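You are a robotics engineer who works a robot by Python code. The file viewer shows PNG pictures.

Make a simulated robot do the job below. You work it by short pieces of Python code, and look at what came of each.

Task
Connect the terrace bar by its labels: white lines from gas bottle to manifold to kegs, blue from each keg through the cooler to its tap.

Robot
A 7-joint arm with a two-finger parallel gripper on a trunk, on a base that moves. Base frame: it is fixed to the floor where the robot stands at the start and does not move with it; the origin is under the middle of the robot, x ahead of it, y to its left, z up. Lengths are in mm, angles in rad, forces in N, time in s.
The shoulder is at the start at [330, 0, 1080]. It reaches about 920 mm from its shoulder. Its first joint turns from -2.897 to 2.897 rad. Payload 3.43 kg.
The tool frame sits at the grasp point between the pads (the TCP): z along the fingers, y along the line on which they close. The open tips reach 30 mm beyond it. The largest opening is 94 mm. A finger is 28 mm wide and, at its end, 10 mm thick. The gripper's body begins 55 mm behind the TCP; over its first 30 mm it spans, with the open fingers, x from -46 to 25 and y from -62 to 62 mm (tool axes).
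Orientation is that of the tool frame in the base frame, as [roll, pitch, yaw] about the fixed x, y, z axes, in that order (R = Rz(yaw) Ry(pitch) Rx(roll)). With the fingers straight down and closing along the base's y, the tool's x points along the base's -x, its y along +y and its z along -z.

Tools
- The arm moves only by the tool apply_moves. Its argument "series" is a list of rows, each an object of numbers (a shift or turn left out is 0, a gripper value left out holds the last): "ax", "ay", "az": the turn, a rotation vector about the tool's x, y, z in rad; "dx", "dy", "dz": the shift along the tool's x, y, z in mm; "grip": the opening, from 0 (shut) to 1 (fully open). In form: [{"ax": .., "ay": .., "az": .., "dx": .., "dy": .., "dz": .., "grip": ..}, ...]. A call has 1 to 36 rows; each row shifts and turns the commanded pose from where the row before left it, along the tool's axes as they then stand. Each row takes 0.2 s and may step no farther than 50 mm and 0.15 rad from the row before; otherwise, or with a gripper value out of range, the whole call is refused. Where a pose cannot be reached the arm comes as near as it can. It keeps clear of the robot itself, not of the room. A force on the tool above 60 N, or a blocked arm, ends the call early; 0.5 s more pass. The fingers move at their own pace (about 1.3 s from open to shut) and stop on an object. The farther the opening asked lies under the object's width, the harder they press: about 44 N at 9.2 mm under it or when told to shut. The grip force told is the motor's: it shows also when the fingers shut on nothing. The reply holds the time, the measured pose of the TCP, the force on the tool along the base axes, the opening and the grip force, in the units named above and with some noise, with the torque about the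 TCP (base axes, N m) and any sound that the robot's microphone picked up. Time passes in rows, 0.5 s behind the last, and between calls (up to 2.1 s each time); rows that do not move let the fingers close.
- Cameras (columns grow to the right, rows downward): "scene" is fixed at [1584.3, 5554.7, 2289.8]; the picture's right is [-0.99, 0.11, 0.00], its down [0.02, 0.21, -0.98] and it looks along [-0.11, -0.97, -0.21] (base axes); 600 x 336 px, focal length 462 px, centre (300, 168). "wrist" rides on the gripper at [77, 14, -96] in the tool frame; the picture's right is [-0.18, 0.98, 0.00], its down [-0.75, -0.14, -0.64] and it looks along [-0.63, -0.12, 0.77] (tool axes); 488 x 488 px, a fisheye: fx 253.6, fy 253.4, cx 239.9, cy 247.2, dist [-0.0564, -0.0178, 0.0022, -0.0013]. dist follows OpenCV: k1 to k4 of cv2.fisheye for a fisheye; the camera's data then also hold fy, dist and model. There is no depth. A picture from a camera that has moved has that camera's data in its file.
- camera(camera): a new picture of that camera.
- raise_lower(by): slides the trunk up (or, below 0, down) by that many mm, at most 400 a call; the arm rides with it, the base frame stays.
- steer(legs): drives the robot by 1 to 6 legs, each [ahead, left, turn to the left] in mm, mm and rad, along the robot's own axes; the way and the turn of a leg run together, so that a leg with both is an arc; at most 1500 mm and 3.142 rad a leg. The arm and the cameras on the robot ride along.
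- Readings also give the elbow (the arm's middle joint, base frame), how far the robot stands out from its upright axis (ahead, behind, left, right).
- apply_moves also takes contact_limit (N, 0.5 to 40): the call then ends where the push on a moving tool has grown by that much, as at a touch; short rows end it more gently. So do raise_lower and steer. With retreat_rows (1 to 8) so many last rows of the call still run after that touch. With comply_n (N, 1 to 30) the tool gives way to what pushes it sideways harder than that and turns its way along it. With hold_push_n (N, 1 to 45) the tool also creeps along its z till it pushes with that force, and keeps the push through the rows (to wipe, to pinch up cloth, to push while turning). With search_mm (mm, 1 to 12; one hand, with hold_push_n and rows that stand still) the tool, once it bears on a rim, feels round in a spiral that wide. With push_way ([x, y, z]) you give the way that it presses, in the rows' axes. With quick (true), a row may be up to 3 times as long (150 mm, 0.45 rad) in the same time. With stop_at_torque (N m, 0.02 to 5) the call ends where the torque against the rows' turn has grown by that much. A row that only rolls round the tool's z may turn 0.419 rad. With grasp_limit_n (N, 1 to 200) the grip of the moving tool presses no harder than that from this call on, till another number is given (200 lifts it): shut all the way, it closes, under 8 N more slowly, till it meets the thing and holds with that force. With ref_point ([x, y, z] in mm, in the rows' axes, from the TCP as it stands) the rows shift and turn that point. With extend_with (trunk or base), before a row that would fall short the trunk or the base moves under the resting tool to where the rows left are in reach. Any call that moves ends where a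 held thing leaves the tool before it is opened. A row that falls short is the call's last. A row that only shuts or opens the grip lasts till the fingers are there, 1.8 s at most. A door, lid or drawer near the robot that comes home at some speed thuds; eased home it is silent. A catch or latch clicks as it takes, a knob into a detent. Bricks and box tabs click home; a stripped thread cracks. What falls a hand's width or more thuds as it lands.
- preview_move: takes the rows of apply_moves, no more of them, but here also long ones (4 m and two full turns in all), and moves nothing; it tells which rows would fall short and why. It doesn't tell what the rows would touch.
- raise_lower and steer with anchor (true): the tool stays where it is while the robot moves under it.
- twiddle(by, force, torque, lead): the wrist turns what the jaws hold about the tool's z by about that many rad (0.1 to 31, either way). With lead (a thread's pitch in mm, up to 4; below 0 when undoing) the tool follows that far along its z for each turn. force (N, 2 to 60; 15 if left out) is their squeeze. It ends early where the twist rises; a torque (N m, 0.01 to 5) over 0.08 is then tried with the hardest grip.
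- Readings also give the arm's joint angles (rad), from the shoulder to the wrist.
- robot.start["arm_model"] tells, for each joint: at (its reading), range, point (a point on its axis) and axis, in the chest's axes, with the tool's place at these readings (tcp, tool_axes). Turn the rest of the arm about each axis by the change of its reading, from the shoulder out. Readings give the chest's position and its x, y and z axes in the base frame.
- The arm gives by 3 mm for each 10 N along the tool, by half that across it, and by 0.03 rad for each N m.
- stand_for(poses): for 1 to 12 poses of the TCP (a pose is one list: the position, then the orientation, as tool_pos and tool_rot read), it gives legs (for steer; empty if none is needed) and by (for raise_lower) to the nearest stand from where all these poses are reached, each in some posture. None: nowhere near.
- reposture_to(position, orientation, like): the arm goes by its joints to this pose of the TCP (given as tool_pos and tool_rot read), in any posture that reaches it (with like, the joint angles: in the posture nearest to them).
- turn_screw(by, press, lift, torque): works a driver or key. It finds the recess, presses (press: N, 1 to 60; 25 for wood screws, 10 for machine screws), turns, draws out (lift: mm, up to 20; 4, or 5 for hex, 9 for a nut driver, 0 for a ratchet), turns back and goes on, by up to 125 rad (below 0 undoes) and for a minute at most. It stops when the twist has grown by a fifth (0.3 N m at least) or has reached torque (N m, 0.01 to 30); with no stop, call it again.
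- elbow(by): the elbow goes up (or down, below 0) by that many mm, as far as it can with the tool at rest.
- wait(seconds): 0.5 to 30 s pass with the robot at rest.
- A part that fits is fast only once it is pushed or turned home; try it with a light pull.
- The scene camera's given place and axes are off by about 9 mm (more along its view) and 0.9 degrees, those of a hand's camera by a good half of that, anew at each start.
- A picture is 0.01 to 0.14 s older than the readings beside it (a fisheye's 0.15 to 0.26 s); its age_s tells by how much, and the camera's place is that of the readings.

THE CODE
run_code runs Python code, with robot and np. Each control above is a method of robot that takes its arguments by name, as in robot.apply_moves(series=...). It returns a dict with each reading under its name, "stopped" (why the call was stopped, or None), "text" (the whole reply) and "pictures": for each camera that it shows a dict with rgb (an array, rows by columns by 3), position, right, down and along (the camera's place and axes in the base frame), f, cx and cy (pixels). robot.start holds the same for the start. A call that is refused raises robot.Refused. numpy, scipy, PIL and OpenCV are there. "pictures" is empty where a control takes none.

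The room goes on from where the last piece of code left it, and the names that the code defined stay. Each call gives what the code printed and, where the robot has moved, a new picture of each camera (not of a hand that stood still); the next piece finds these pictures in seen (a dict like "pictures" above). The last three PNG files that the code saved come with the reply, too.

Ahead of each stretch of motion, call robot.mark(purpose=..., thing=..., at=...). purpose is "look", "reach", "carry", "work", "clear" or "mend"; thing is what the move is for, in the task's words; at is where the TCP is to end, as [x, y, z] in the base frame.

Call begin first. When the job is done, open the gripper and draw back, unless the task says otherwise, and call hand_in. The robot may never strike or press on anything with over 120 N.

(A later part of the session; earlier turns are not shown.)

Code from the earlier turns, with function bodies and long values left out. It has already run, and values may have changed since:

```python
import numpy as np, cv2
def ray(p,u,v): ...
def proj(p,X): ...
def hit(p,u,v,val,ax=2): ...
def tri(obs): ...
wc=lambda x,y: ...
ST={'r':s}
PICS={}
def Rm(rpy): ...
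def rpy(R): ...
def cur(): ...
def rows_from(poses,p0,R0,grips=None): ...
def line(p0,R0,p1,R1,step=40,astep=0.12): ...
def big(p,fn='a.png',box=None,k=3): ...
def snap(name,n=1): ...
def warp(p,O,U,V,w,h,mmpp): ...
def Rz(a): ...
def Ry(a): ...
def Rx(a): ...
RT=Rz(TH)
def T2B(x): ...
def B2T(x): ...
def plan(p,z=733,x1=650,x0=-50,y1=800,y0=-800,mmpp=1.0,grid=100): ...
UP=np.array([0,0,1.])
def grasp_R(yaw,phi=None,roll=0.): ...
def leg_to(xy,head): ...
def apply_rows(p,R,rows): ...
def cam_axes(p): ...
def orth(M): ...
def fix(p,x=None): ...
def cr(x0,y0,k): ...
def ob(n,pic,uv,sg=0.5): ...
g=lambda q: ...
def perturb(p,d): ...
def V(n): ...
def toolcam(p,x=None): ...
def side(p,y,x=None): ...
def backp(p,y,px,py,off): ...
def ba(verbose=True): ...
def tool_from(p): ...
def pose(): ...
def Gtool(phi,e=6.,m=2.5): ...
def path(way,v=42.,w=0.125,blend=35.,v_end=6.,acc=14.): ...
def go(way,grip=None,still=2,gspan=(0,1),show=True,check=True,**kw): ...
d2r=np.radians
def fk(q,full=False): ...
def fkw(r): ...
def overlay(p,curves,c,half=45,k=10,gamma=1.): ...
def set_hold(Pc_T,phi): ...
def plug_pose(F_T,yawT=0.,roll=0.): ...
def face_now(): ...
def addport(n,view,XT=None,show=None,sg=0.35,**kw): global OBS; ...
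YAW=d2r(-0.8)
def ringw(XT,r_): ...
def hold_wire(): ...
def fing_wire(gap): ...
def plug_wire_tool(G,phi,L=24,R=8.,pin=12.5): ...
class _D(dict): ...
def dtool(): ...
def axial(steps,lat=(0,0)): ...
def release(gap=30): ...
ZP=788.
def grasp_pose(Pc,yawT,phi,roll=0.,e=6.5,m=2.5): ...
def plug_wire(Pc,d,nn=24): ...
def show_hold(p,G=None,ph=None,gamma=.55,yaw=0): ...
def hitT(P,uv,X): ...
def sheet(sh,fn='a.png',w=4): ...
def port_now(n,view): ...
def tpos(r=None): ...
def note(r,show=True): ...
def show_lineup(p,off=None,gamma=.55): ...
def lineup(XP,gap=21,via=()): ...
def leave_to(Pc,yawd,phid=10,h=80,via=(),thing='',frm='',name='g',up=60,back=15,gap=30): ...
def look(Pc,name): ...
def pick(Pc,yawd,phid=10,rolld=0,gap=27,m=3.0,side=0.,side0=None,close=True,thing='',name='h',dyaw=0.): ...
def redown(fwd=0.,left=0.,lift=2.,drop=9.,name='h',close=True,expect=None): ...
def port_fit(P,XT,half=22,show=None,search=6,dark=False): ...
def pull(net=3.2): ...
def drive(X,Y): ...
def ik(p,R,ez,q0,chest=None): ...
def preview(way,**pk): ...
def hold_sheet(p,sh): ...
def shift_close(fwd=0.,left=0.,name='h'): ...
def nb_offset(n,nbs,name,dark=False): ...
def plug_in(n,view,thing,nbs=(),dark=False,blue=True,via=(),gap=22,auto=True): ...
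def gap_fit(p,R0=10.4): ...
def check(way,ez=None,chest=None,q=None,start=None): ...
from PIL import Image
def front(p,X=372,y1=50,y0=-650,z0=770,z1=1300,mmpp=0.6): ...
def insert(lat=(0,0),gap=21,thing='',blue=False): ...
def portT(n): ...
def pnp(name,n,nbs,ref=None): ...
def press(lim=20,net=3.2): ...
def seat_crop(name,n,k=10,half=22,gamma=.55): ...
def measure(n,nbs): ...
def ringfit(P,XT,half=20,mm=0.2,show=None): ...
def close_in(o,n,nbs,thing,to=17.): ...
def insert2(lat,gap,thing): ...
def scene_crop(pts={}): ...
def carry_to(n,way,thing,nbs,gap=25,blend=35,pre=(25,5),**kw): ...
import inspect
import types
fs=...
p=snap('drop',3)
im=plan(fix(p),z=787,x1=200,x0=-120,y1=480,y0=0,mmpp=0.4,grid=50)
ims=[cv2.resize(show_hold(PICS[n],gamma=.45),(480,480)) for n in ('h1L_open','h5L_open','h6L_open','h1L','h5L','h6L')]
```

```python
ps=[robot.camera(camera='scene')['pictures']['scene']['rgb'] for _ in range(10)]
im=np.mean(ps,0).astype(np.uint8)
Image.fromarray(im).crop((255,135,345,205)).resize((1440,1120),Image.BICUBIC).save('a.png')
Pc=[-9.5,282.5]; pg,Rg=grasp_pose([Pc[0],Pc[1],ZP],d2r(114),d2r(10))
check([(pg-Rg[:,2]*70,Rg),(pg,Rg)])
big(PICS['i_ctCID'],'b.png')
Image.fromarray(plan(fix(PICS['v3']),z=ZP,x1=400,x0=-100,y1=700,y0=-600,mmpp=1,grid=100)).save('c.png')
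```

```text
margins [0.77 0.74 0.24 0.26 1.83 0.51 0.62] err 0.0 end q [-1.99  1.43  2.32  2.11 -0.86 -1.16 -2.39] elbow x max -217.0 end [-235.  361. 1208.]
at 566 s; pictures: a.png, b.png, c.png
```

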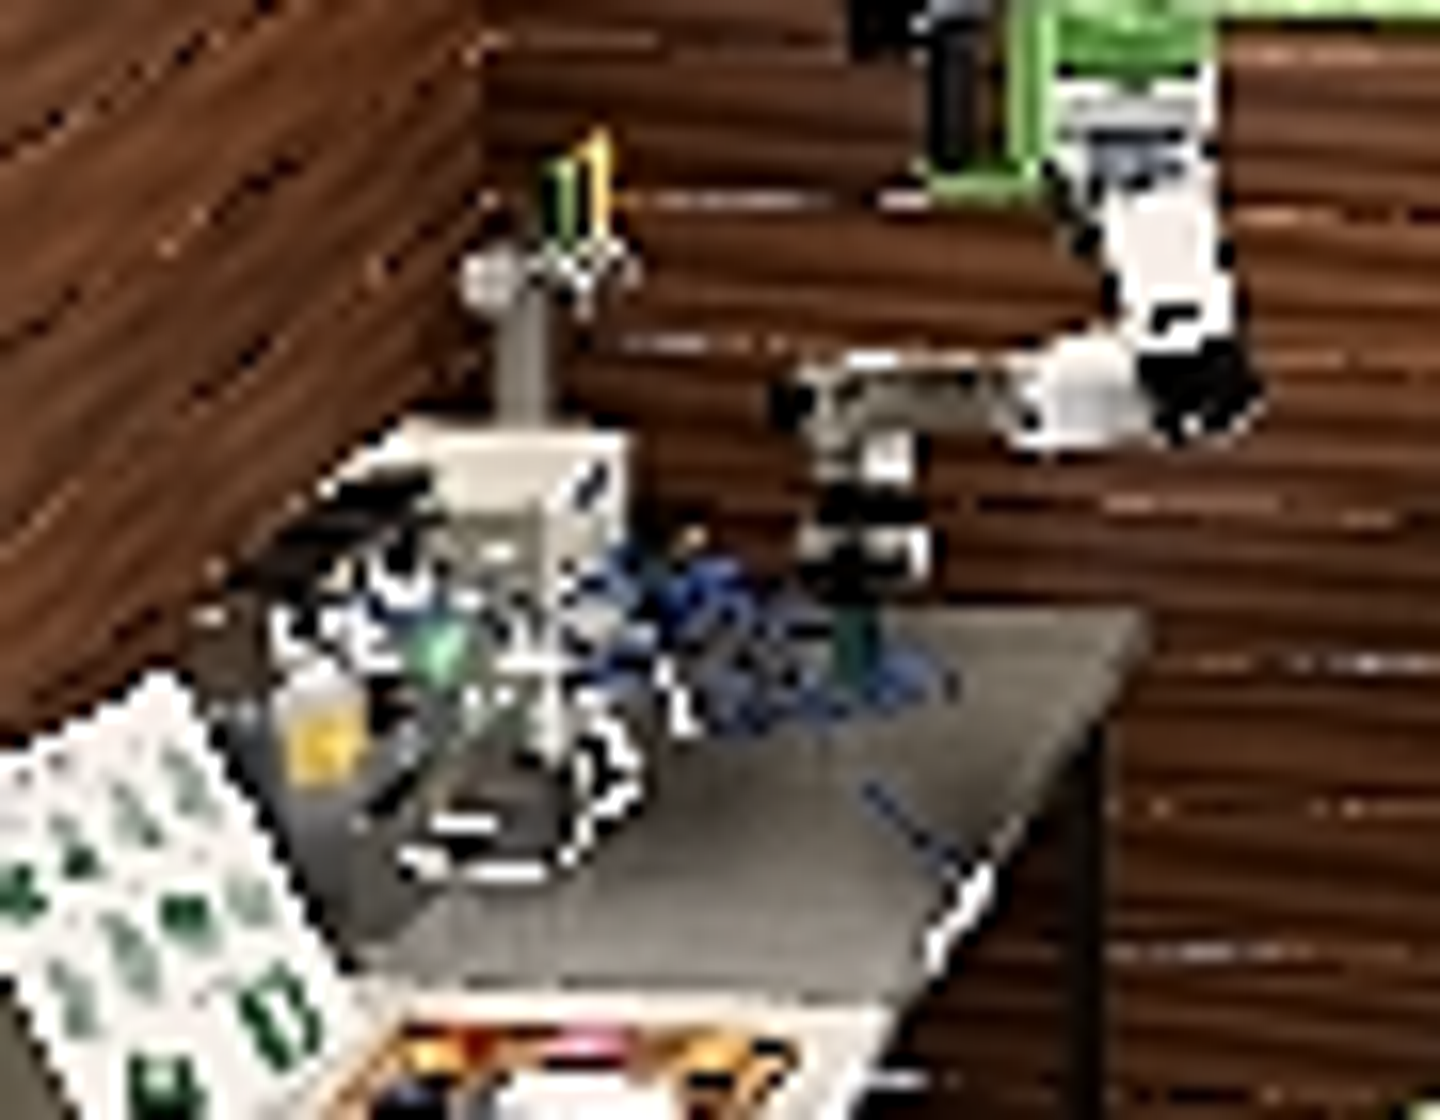

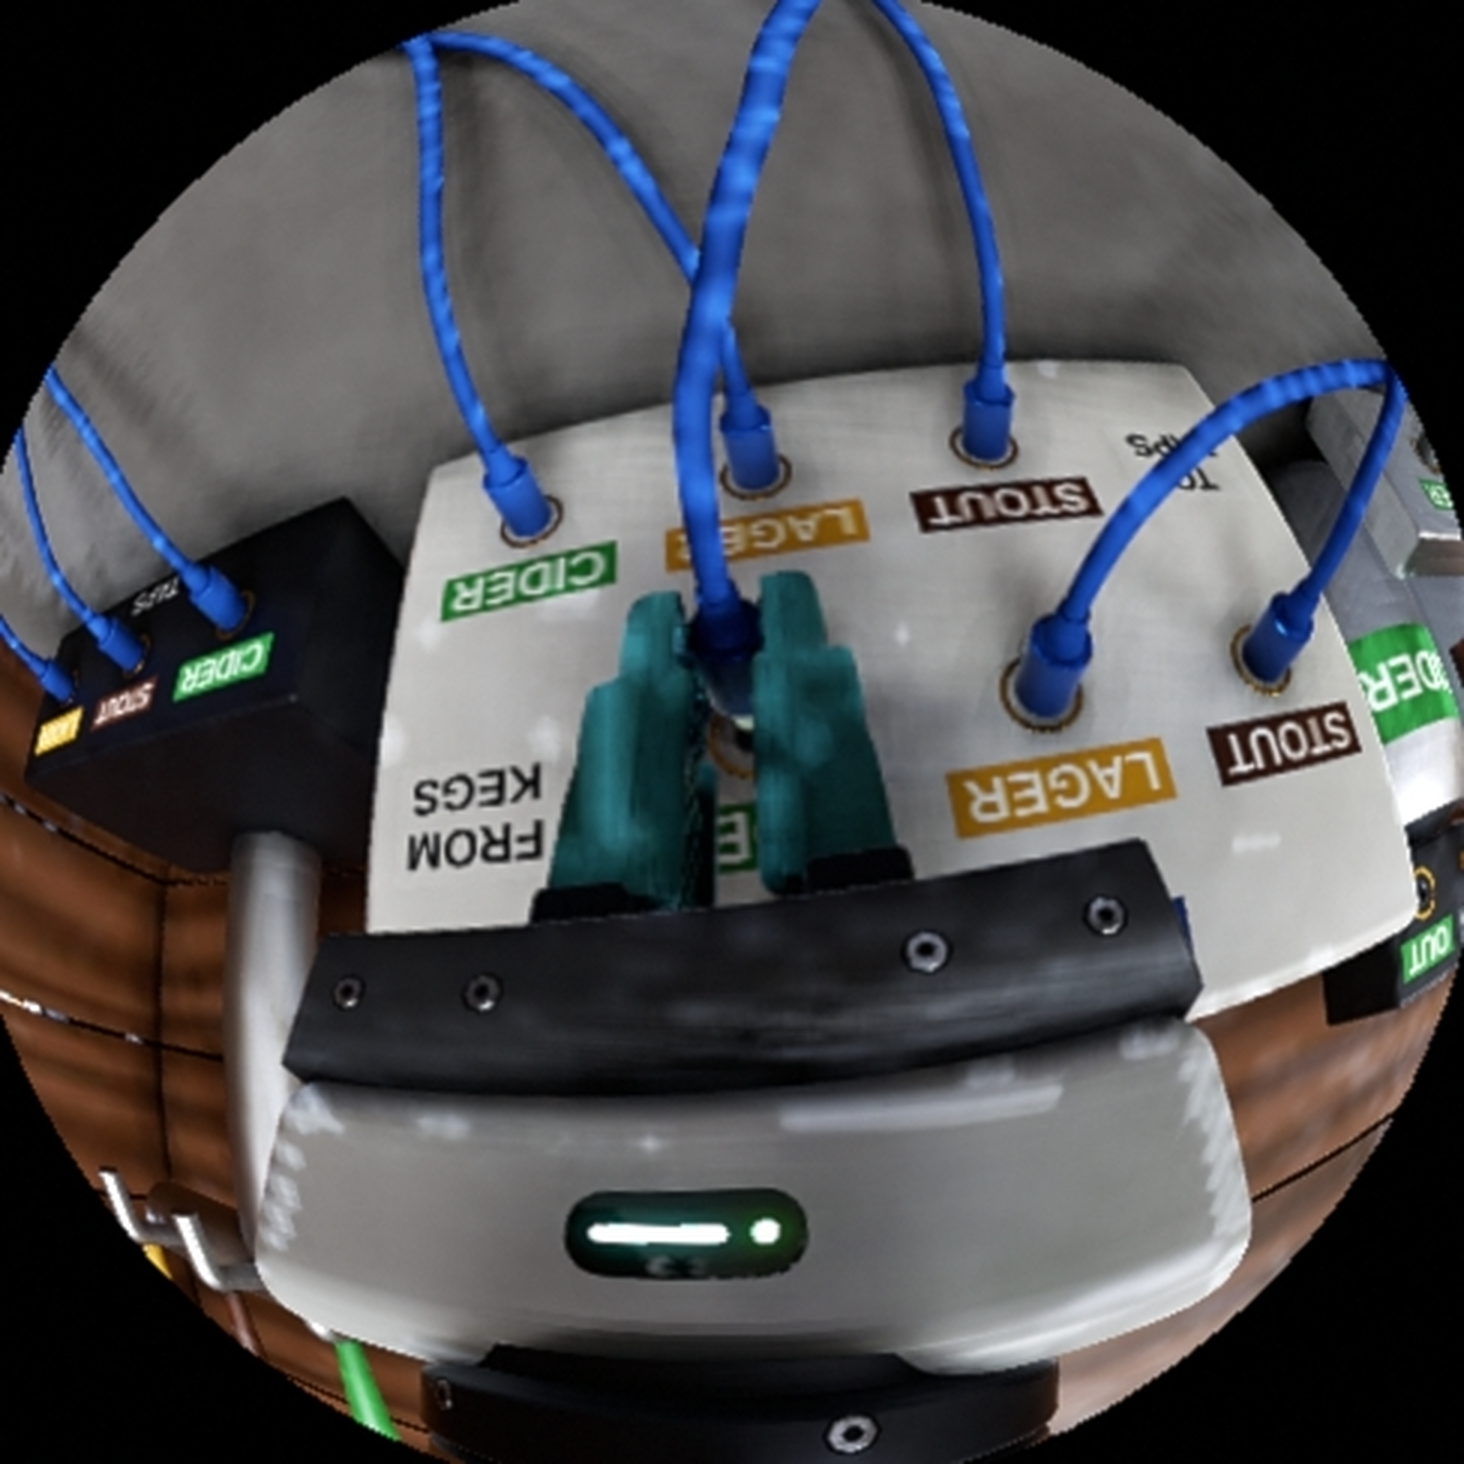

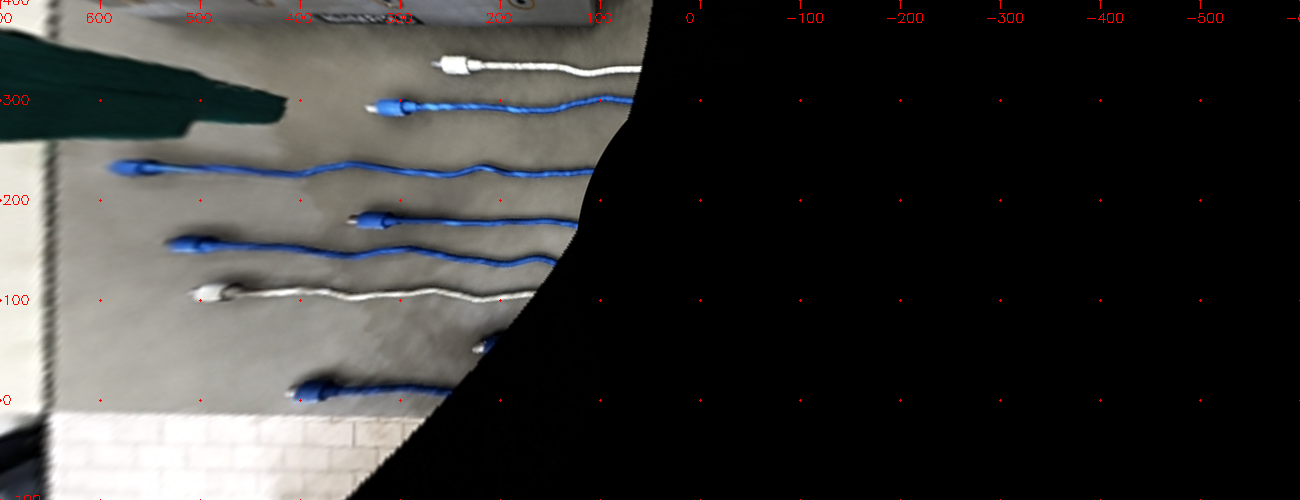

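```python
Pc=[-9.5,282.5]; pg,Rg=grasp_pose([Pc[0],Pc[1],ZP],d2r(114),d2r(10))
robot.mark(purpose='mend',thing='blue line, dropped plug',at=list(pg))
go([(pg-Rg[:,2]*65,Rg)],grip=30,still=4)
look(Pc,'g1L2')
```

```text
>> ['stops so far: 1']
t 568.2 rows 11 T [ -2.13 265.57 878.68] err [-0.68  1.16  1.36] [ 2. -1.  1.] F [-0.82 -0.04  0.5 ] gap 30.1 stop None q [-2.208, 1.3, 2.077, 2.265, -0.888, -1.48, -2.19] elbow [-295.  320. 1169.]
at 568 s; pictures: scene, wrist, a.png, b.png
```

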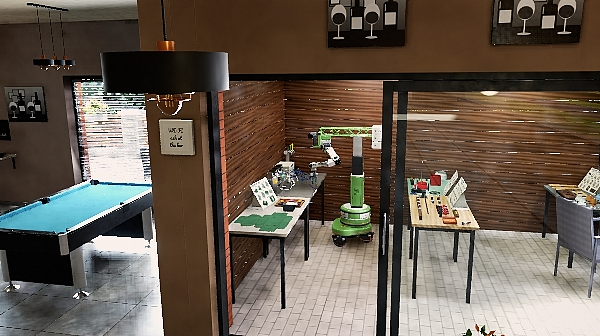

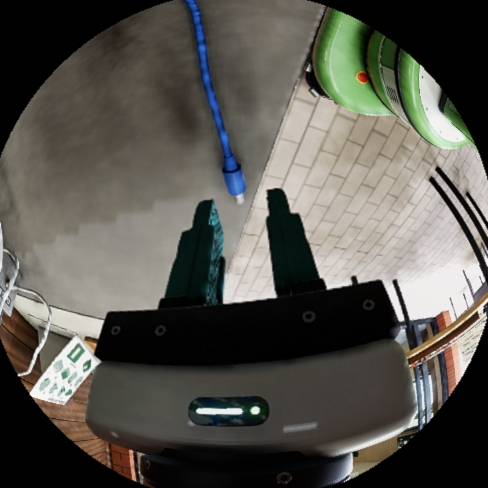

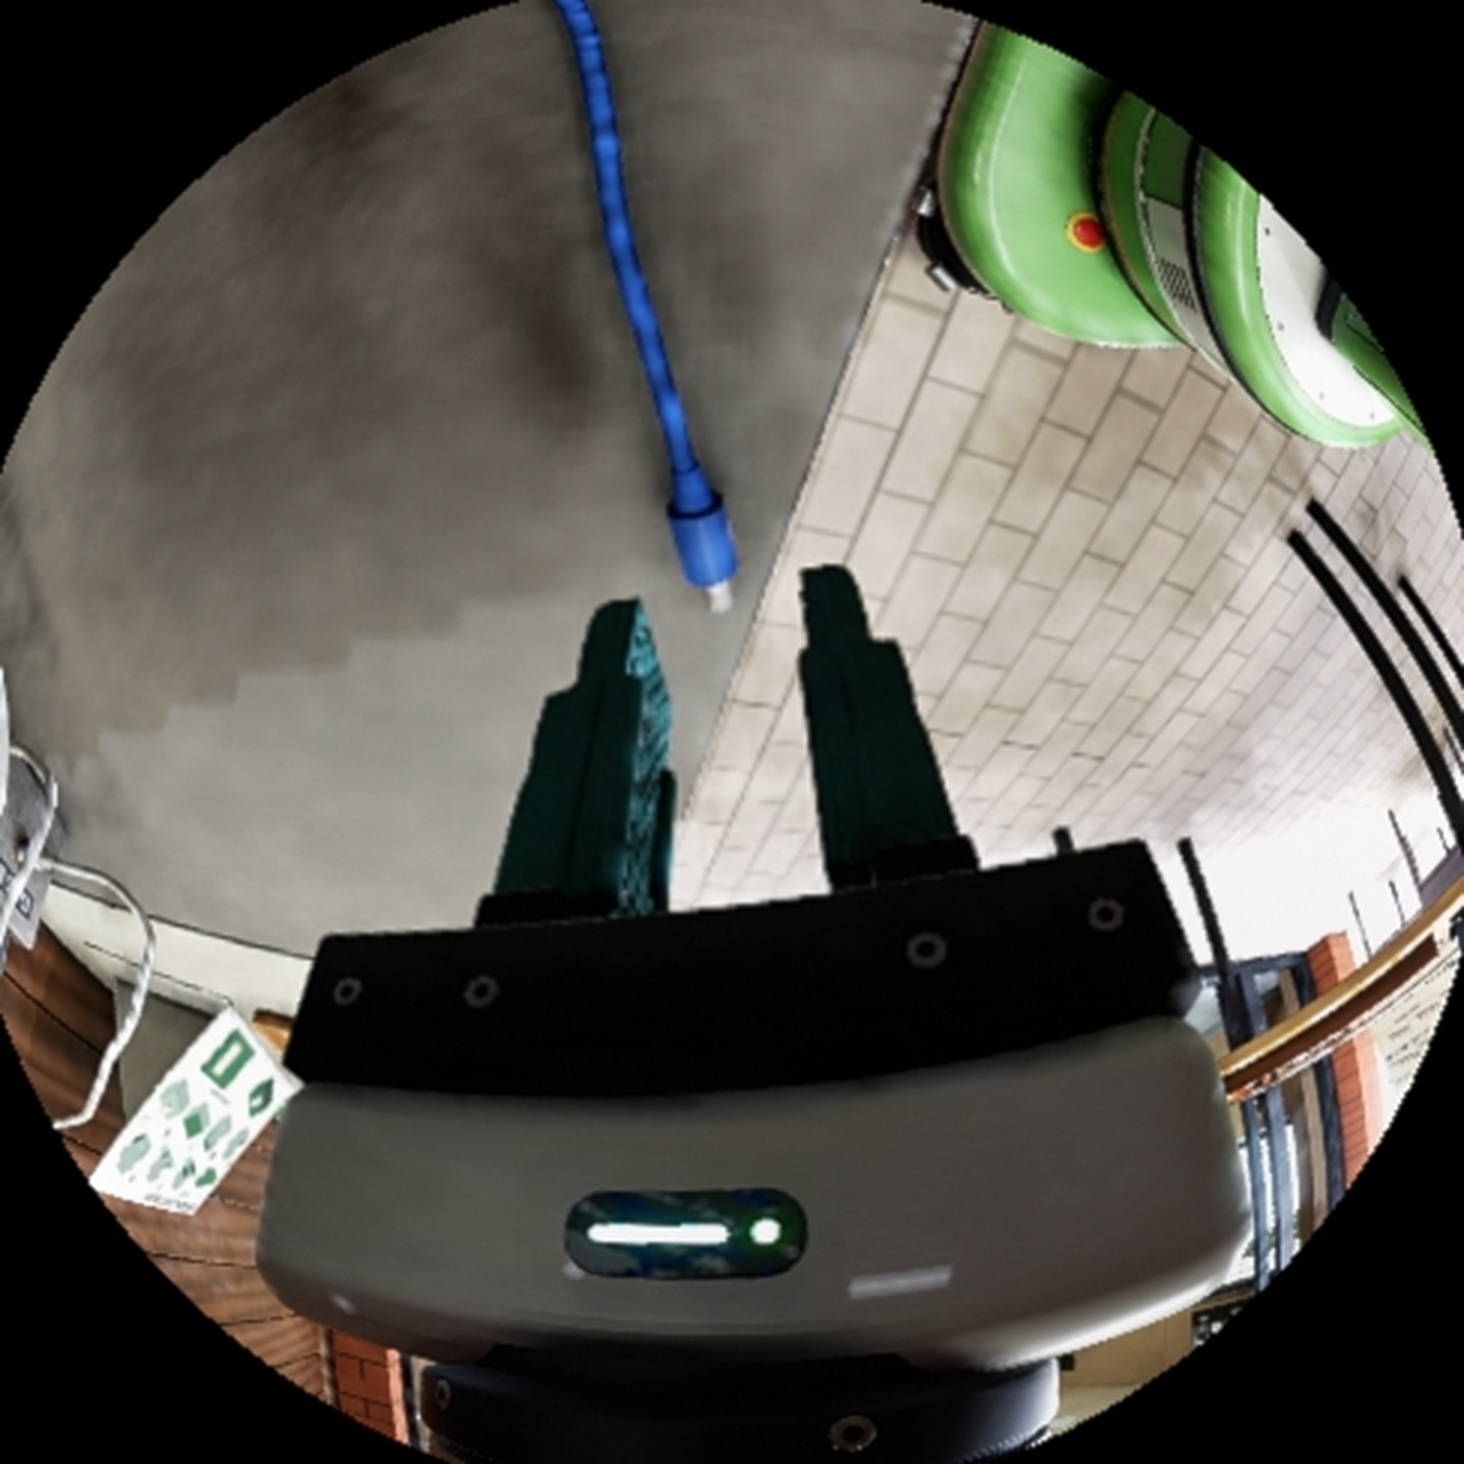

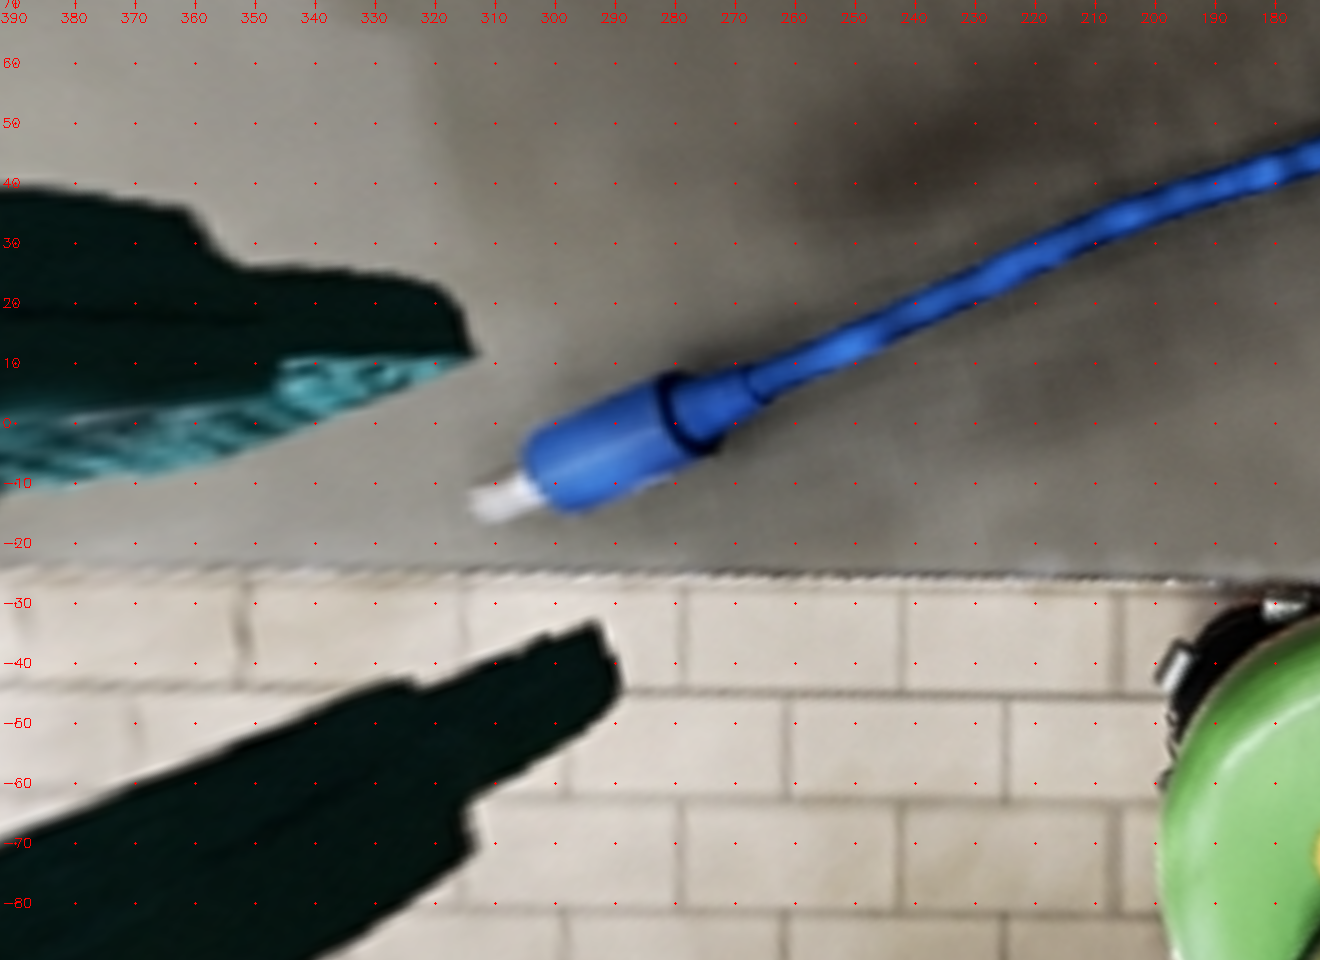

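```python
a=plan(fix(PICS['g1L']),z=ZP,x1=150,x0=-50,y1=340,y0=40,mmpp=0.25,grid=20); b=plan(fix(PICS['g1L2']),z=ZP,x1=150,x0=-50,y1=340,y0=40,mmpp=0.25,grid=20)
Image.fromarray(np.vstack([a,b])).save('a.png')
P=fix(PICS['g1L2']); ims=[]
for Pc,yd in (([-3.3,288.8],114.5),([-3.3,290],114.5)):
    w=[np.array([T2B(x) for x in c]) for c in plug_wire(np.array([Pc[0],Pc[1],ZP]),Rz(d2r(yd))[:,0])]
    ims.append(overlay(P,w,(234,180),half=32,k=11,gamma=.6))
Image.fromarray(np.hstack(ims)).save('b.png')
```

```text
at 568 s; pictures: a.png, b.png
```

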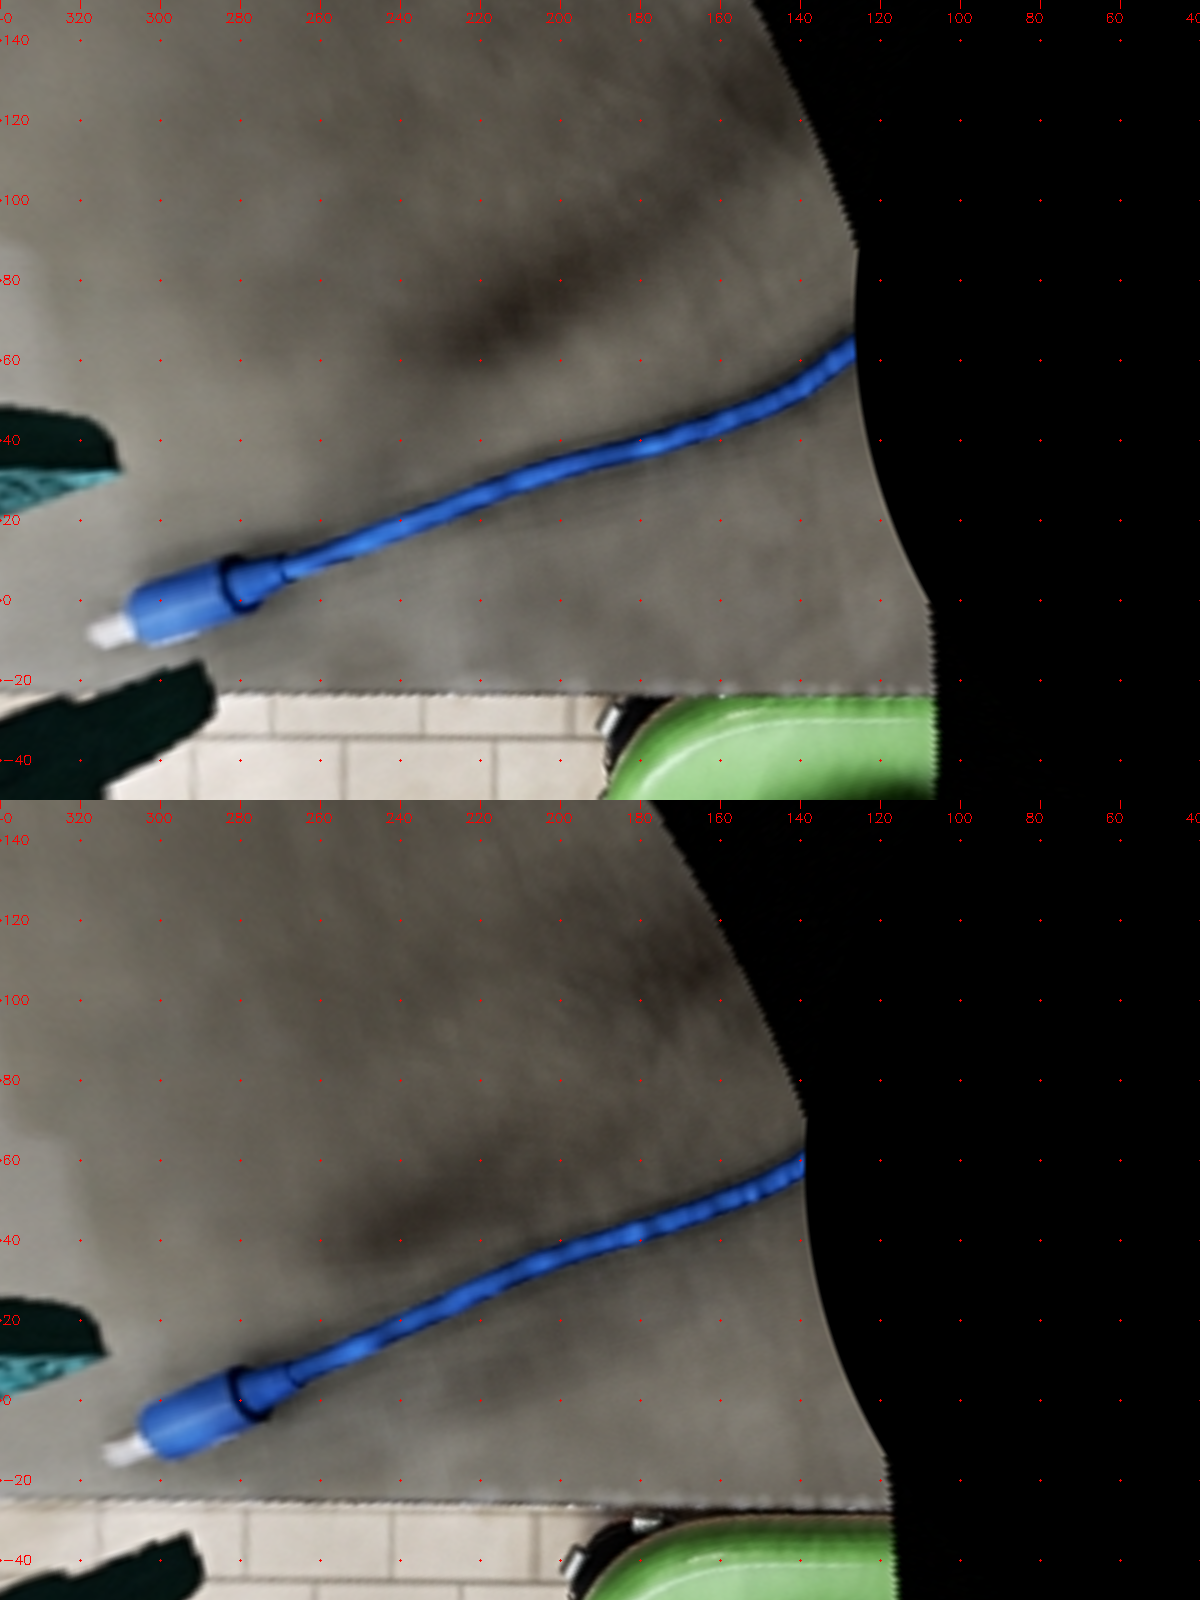

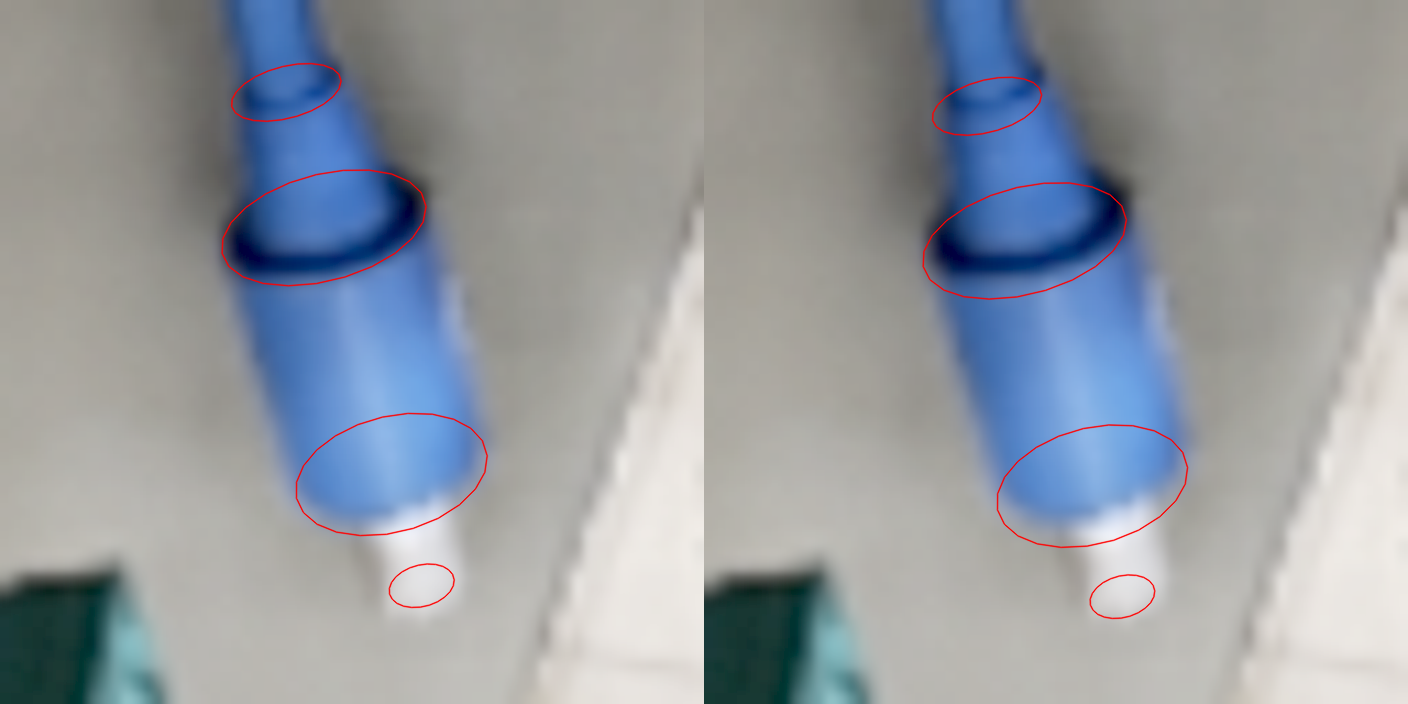

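```python
exec(inspect.getsource(pick).replace('def pick(','def pick_m(').replace("purpose='reach'","purpose='mend'"))
pick_m([-3.2,288.2],114.5,phid=10,gap=27,m=3.5,close=False,thing='blue line, dropped plug',name='h1L2')
print(B2T(pose()[0]))
```

```text
>> ['stops so far: 1', 'stopped in row 11']
touch True off plan [ 1.24 -1.94 -0.05] F [-0.37  1.56  1.4 ]
[  1.99 277.6  812.46]
at 572 s; pictures: scene, wrist, a.png
```

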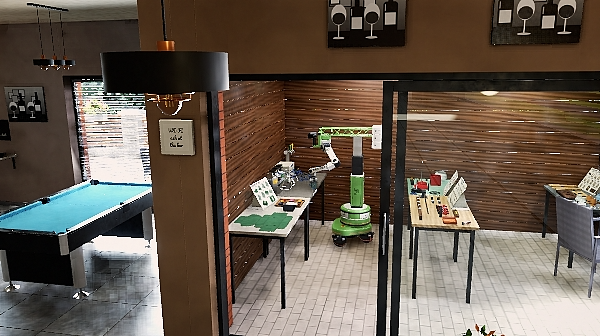

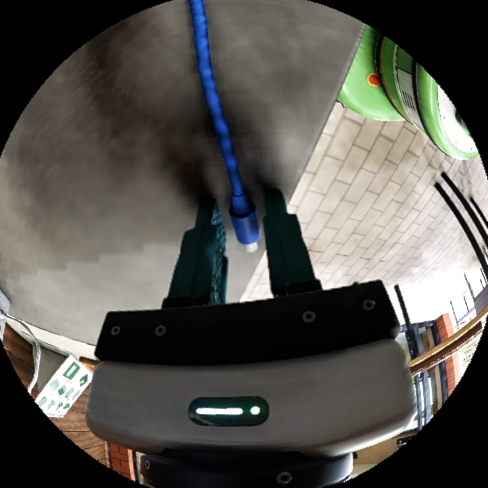

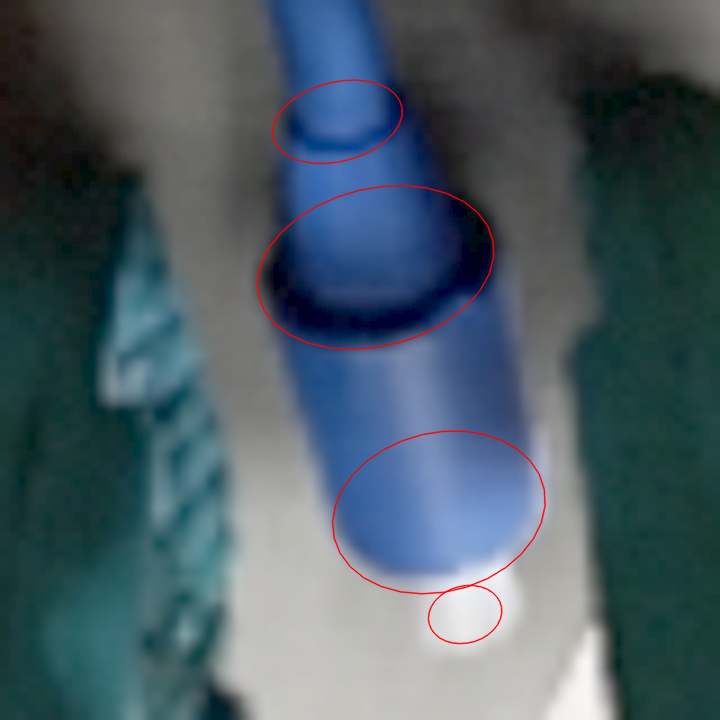

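```python
snap('h1L2_open',4)
def ovl(n,Pc,yd,z=ZP):
    P=fix(PICS[n]); w=[np.array([T2B(x) for x in c]) for c in plug_wire(np.array([Pc[0],Pc[1],z]),Rz(d2r(yd))[:,0])]
    c=proj(P,T2B([Pc[0],Pc[1],z])).ravel()
    return cv2.resize(overlay(P,w,(int(c[0]),int(c[1])),half=36,k=10,gamma=.6),(480,480))
Image.fromarray(np.vstack([np.hstack([ovl('g1L2',[-3.2,288.2],114.5),ovl('g1L',[0,292],109.5),ovl('g1L',[0,292],109.5)*0]),np.hstack([ovl('h1L2_open',[-3.2,288.2],114.5),ovl('h1L_open',[0,292],109.5),ovl('h1L',[0,292],109.5)])])).save('a.png')
for n in ('g1L','h1L_open','h1L','g1L2','h1L2_open'):
    P=PICS[n]; print(n,B2T(P['tool'][0]),B2T(tool_from(P)[0]),B2T(P['position']),P.get('age_s'))
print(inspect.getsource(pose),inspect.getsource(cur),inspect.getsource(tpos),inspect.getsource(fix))
print(ST['r']['text'])
```

```text
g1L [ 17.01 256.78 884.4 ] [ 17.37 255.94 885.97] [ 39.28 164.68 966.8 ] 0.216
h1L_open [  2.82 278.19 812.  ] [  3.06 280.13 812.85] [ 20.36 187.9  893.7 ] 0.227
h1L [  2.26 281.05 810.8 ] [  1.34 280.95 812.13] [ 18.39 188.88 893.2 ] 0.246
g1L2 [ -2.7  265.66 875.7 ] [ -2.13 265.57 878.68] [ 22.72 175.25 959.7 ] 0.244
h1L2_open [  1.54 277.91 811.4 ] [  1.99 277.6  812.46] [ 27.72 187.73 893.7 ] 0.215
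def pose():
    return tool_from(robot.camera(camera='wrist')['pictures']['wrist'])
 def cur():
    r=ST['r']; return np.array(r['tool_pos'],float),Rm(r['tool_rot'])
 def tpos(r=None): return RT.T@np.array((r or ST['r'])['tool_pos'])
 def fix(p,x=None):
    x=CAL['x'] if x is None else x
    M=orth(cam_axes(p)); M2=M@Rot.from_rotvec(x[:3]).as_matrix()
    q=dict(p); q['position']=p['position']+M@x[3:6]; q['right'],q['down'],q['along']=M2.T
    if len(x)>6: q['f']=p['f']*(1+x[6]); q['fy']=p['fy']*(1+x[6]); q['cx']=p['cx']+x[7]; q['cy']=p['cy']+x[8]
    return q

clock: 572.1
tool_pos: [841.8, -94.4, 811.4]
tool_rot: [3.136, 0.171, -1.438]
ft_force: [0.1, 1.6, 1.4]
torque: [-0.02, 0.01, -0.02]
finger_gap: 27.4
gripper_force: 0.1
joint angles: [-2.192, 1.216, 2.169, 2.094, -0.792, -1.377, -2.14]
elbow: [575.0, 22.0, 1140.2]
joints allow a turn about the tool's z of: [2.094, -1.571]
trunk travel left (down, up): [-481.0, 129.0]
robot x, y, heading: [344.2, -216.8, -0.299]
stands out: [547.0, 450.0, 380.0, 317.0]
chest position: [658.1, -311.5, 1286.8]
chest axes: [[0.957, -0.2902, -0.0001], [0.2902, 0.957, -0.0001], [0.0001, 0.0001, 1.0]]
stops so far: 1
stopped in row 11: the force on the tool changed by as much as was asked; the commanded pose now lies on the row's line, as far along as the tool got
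at 572 s; pictures: a.png
```

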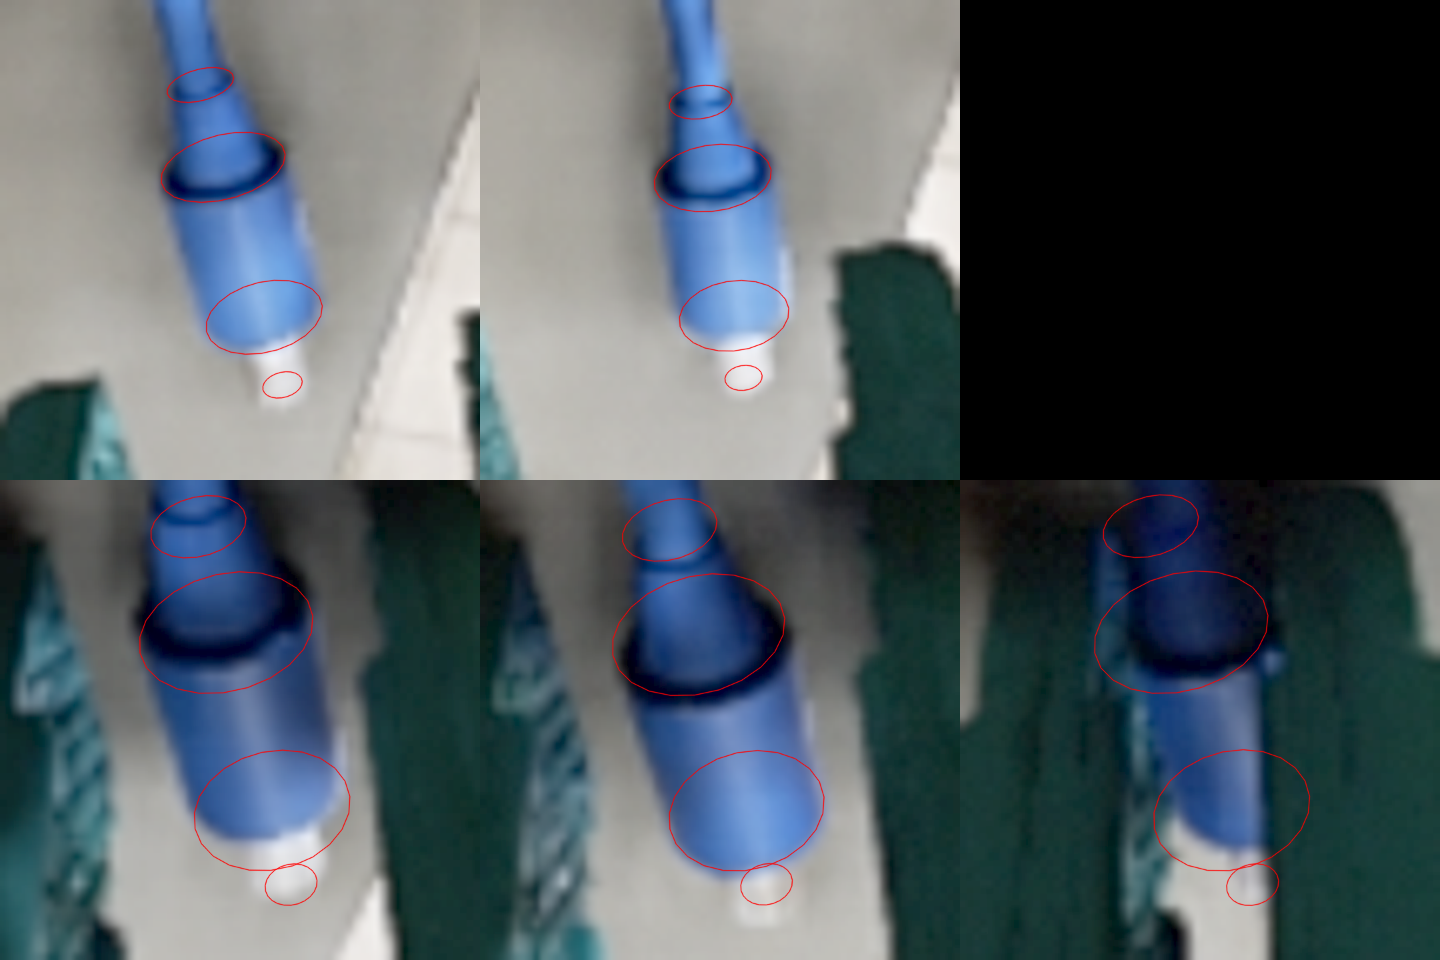

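```python
rows=axial([-1.5],(0,0.3))+axial([0.],(0,-0.6))+[{'grip':0.},{'dx':0.},{'dx':0.}]
r=note(robot.apply_moves(series=rows)); p=snap('h1L2',3)
Image.fromarray(np.hstack([show_hold(p),show_hold(PICS['h1L'])])).save('a.png'); print(r['text'])
```

```text
t 573.8 T [ -0.04 275.55 812.7 ] F [ 0.91 -0.25  1.4 ] gap 13.5 44.4 ['stops so far: 1']
clock: 573.8
tool_pos: [839.6, -96.2, 812.7]
tool_rot: [3.136, 0.173, -1.438]
ft_force: [0.8, -0.5, 1.4]
mean force: [0.64, -0.09, 0.53]
torque: [-0.02, -0.02, 0.03]
finger_gap: 13.5
gripper_force: 44.4
joint angles: [-2.194, 1.216, 2.173, 2.098, -0.787, -1.379, -2.145]
elbow: [575.0, 22.0, 1140.2]
joints allow a turn about the tool's z of: [2.094, -1.571]
trunk travel left (down, up): [-481.0, 129.0]
robot x, y, heading: [344.2, -216.8, -0.299]
stands out: [547.0, 450.0, 379.0, 317.0]
chest position: [658.1, -311.6, 1286.9]
chest axes: [[0.957, -0.2902, -0.0001], [0.2902, 0.957, -0.0001], [0.0001, 0.0001, 1.0]]
stops so far: 1
at 574 s; pictures: scene, wrist, a.png
```

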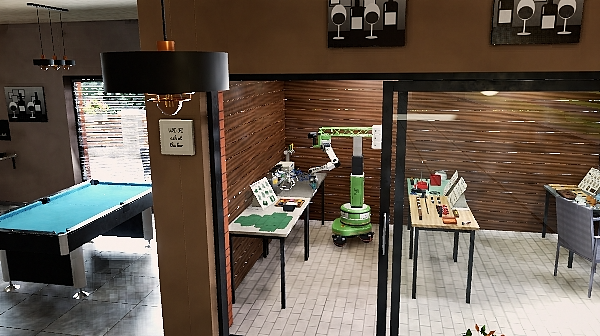

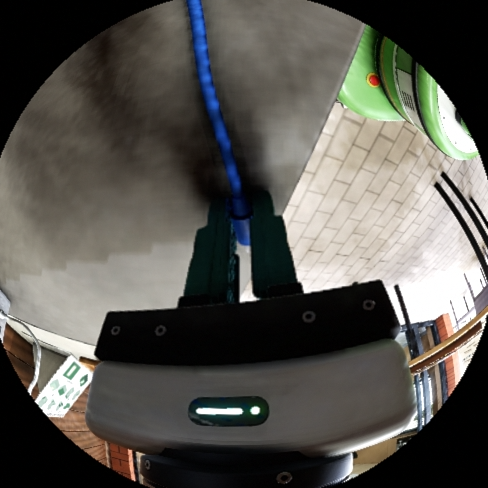

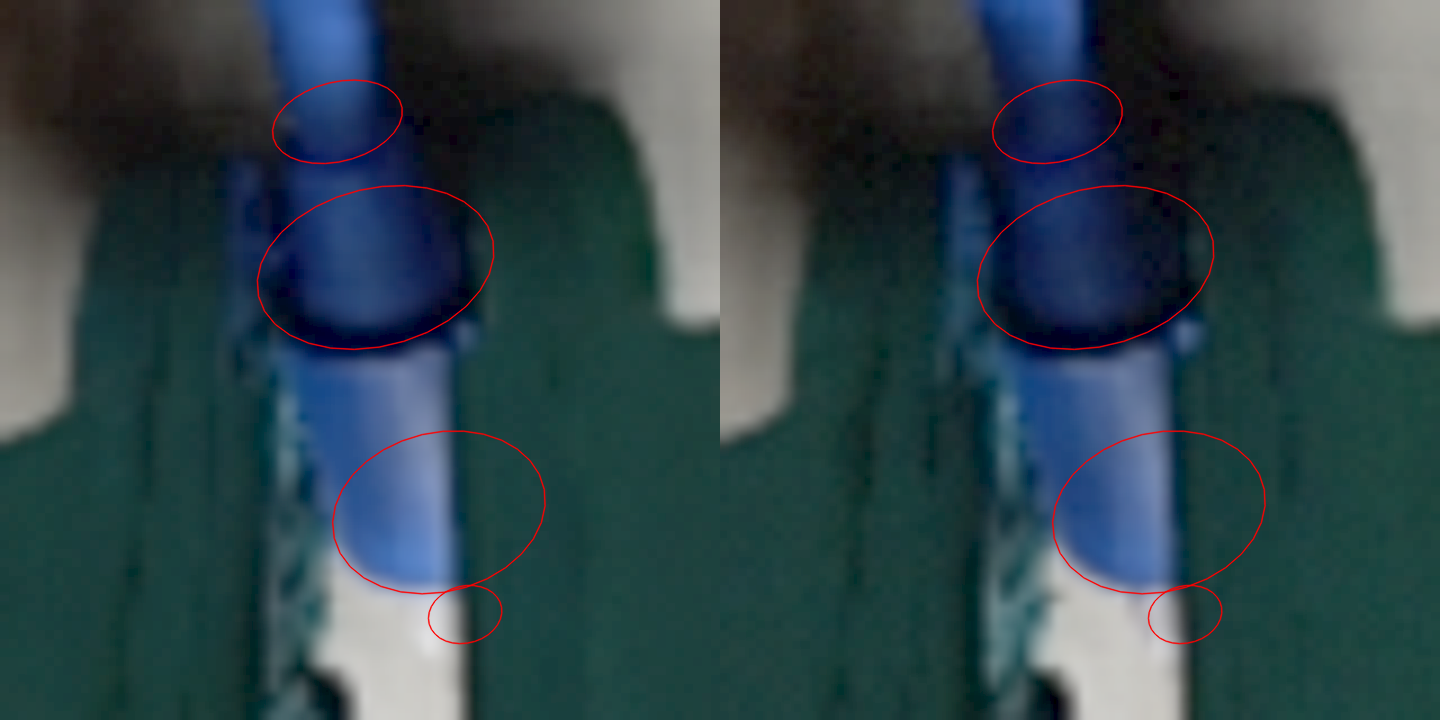

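```python
p0,R0=pose()
robot.mark(purpose='carry',thing='blue line to cider keg OUT',at=list(plug_pose(portT('cidOUT'),YAW)[0]))
w=(p0+UP*45+RT@np.array([12,-8,0]),R0)
ps=path([(p0,R0),w],v=8,acc=2,v_end=5)
ps=[(p0+(w[0]-p0)*f,R0) for f in (0.04,0.11,0.21,0.33,0.47,0.62,0.77,0.9,1.0)]
r=note(robot.apply_moves(series=rows_from(ps,p0,R0),contact_limit=8)); p=snap('l1L2',2)
Image.fromarray(np.hstack([show_hold(p),show_hold(PICS['h1L2'])])).save('a.png'); print(r['text'])
```

```text
t 576.3 T [ 13.45 269.59 857.3 ] F [ 0.35  0.21 -0.1 ] gap 13.5 43.9 ['stops so far: 1']
clock: 576.3
tool_pos: [850.8, -105.8, 857.3]
tool_rot: [3.136, 0.173, -1.438]
ft_force: [0.4, 0.1, -0.1]
torque: [0.01, 0.04, 0.02]
finger_gap: 13.5
gripper_force: 43.9
joint angles: [-2.169, 1.248, 2.082, 2.196, -0.86, -1.482, -2.185]
elbow: [586.0, 30.1, 1149.9]
joints allow a turn about the tool's z of: [2.269, -1.571]
trunk travel left (down, up): [-481.0, 129.0]
robot x, y, heading: [344.2, -216.8, -0.299]
stands out: [547.0, 450.0, 381.0, 317.0]
chest position: [658.1, -311.5, 1286.9]
chest axes: [[0.957, -0.2902, -0.0001], [0.2902, 0.957, -0.0001], [0.0001, 0.0001, 1.0]]
stops so far: 1
at 576 s; pictures: scene, wrist, a.png
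```

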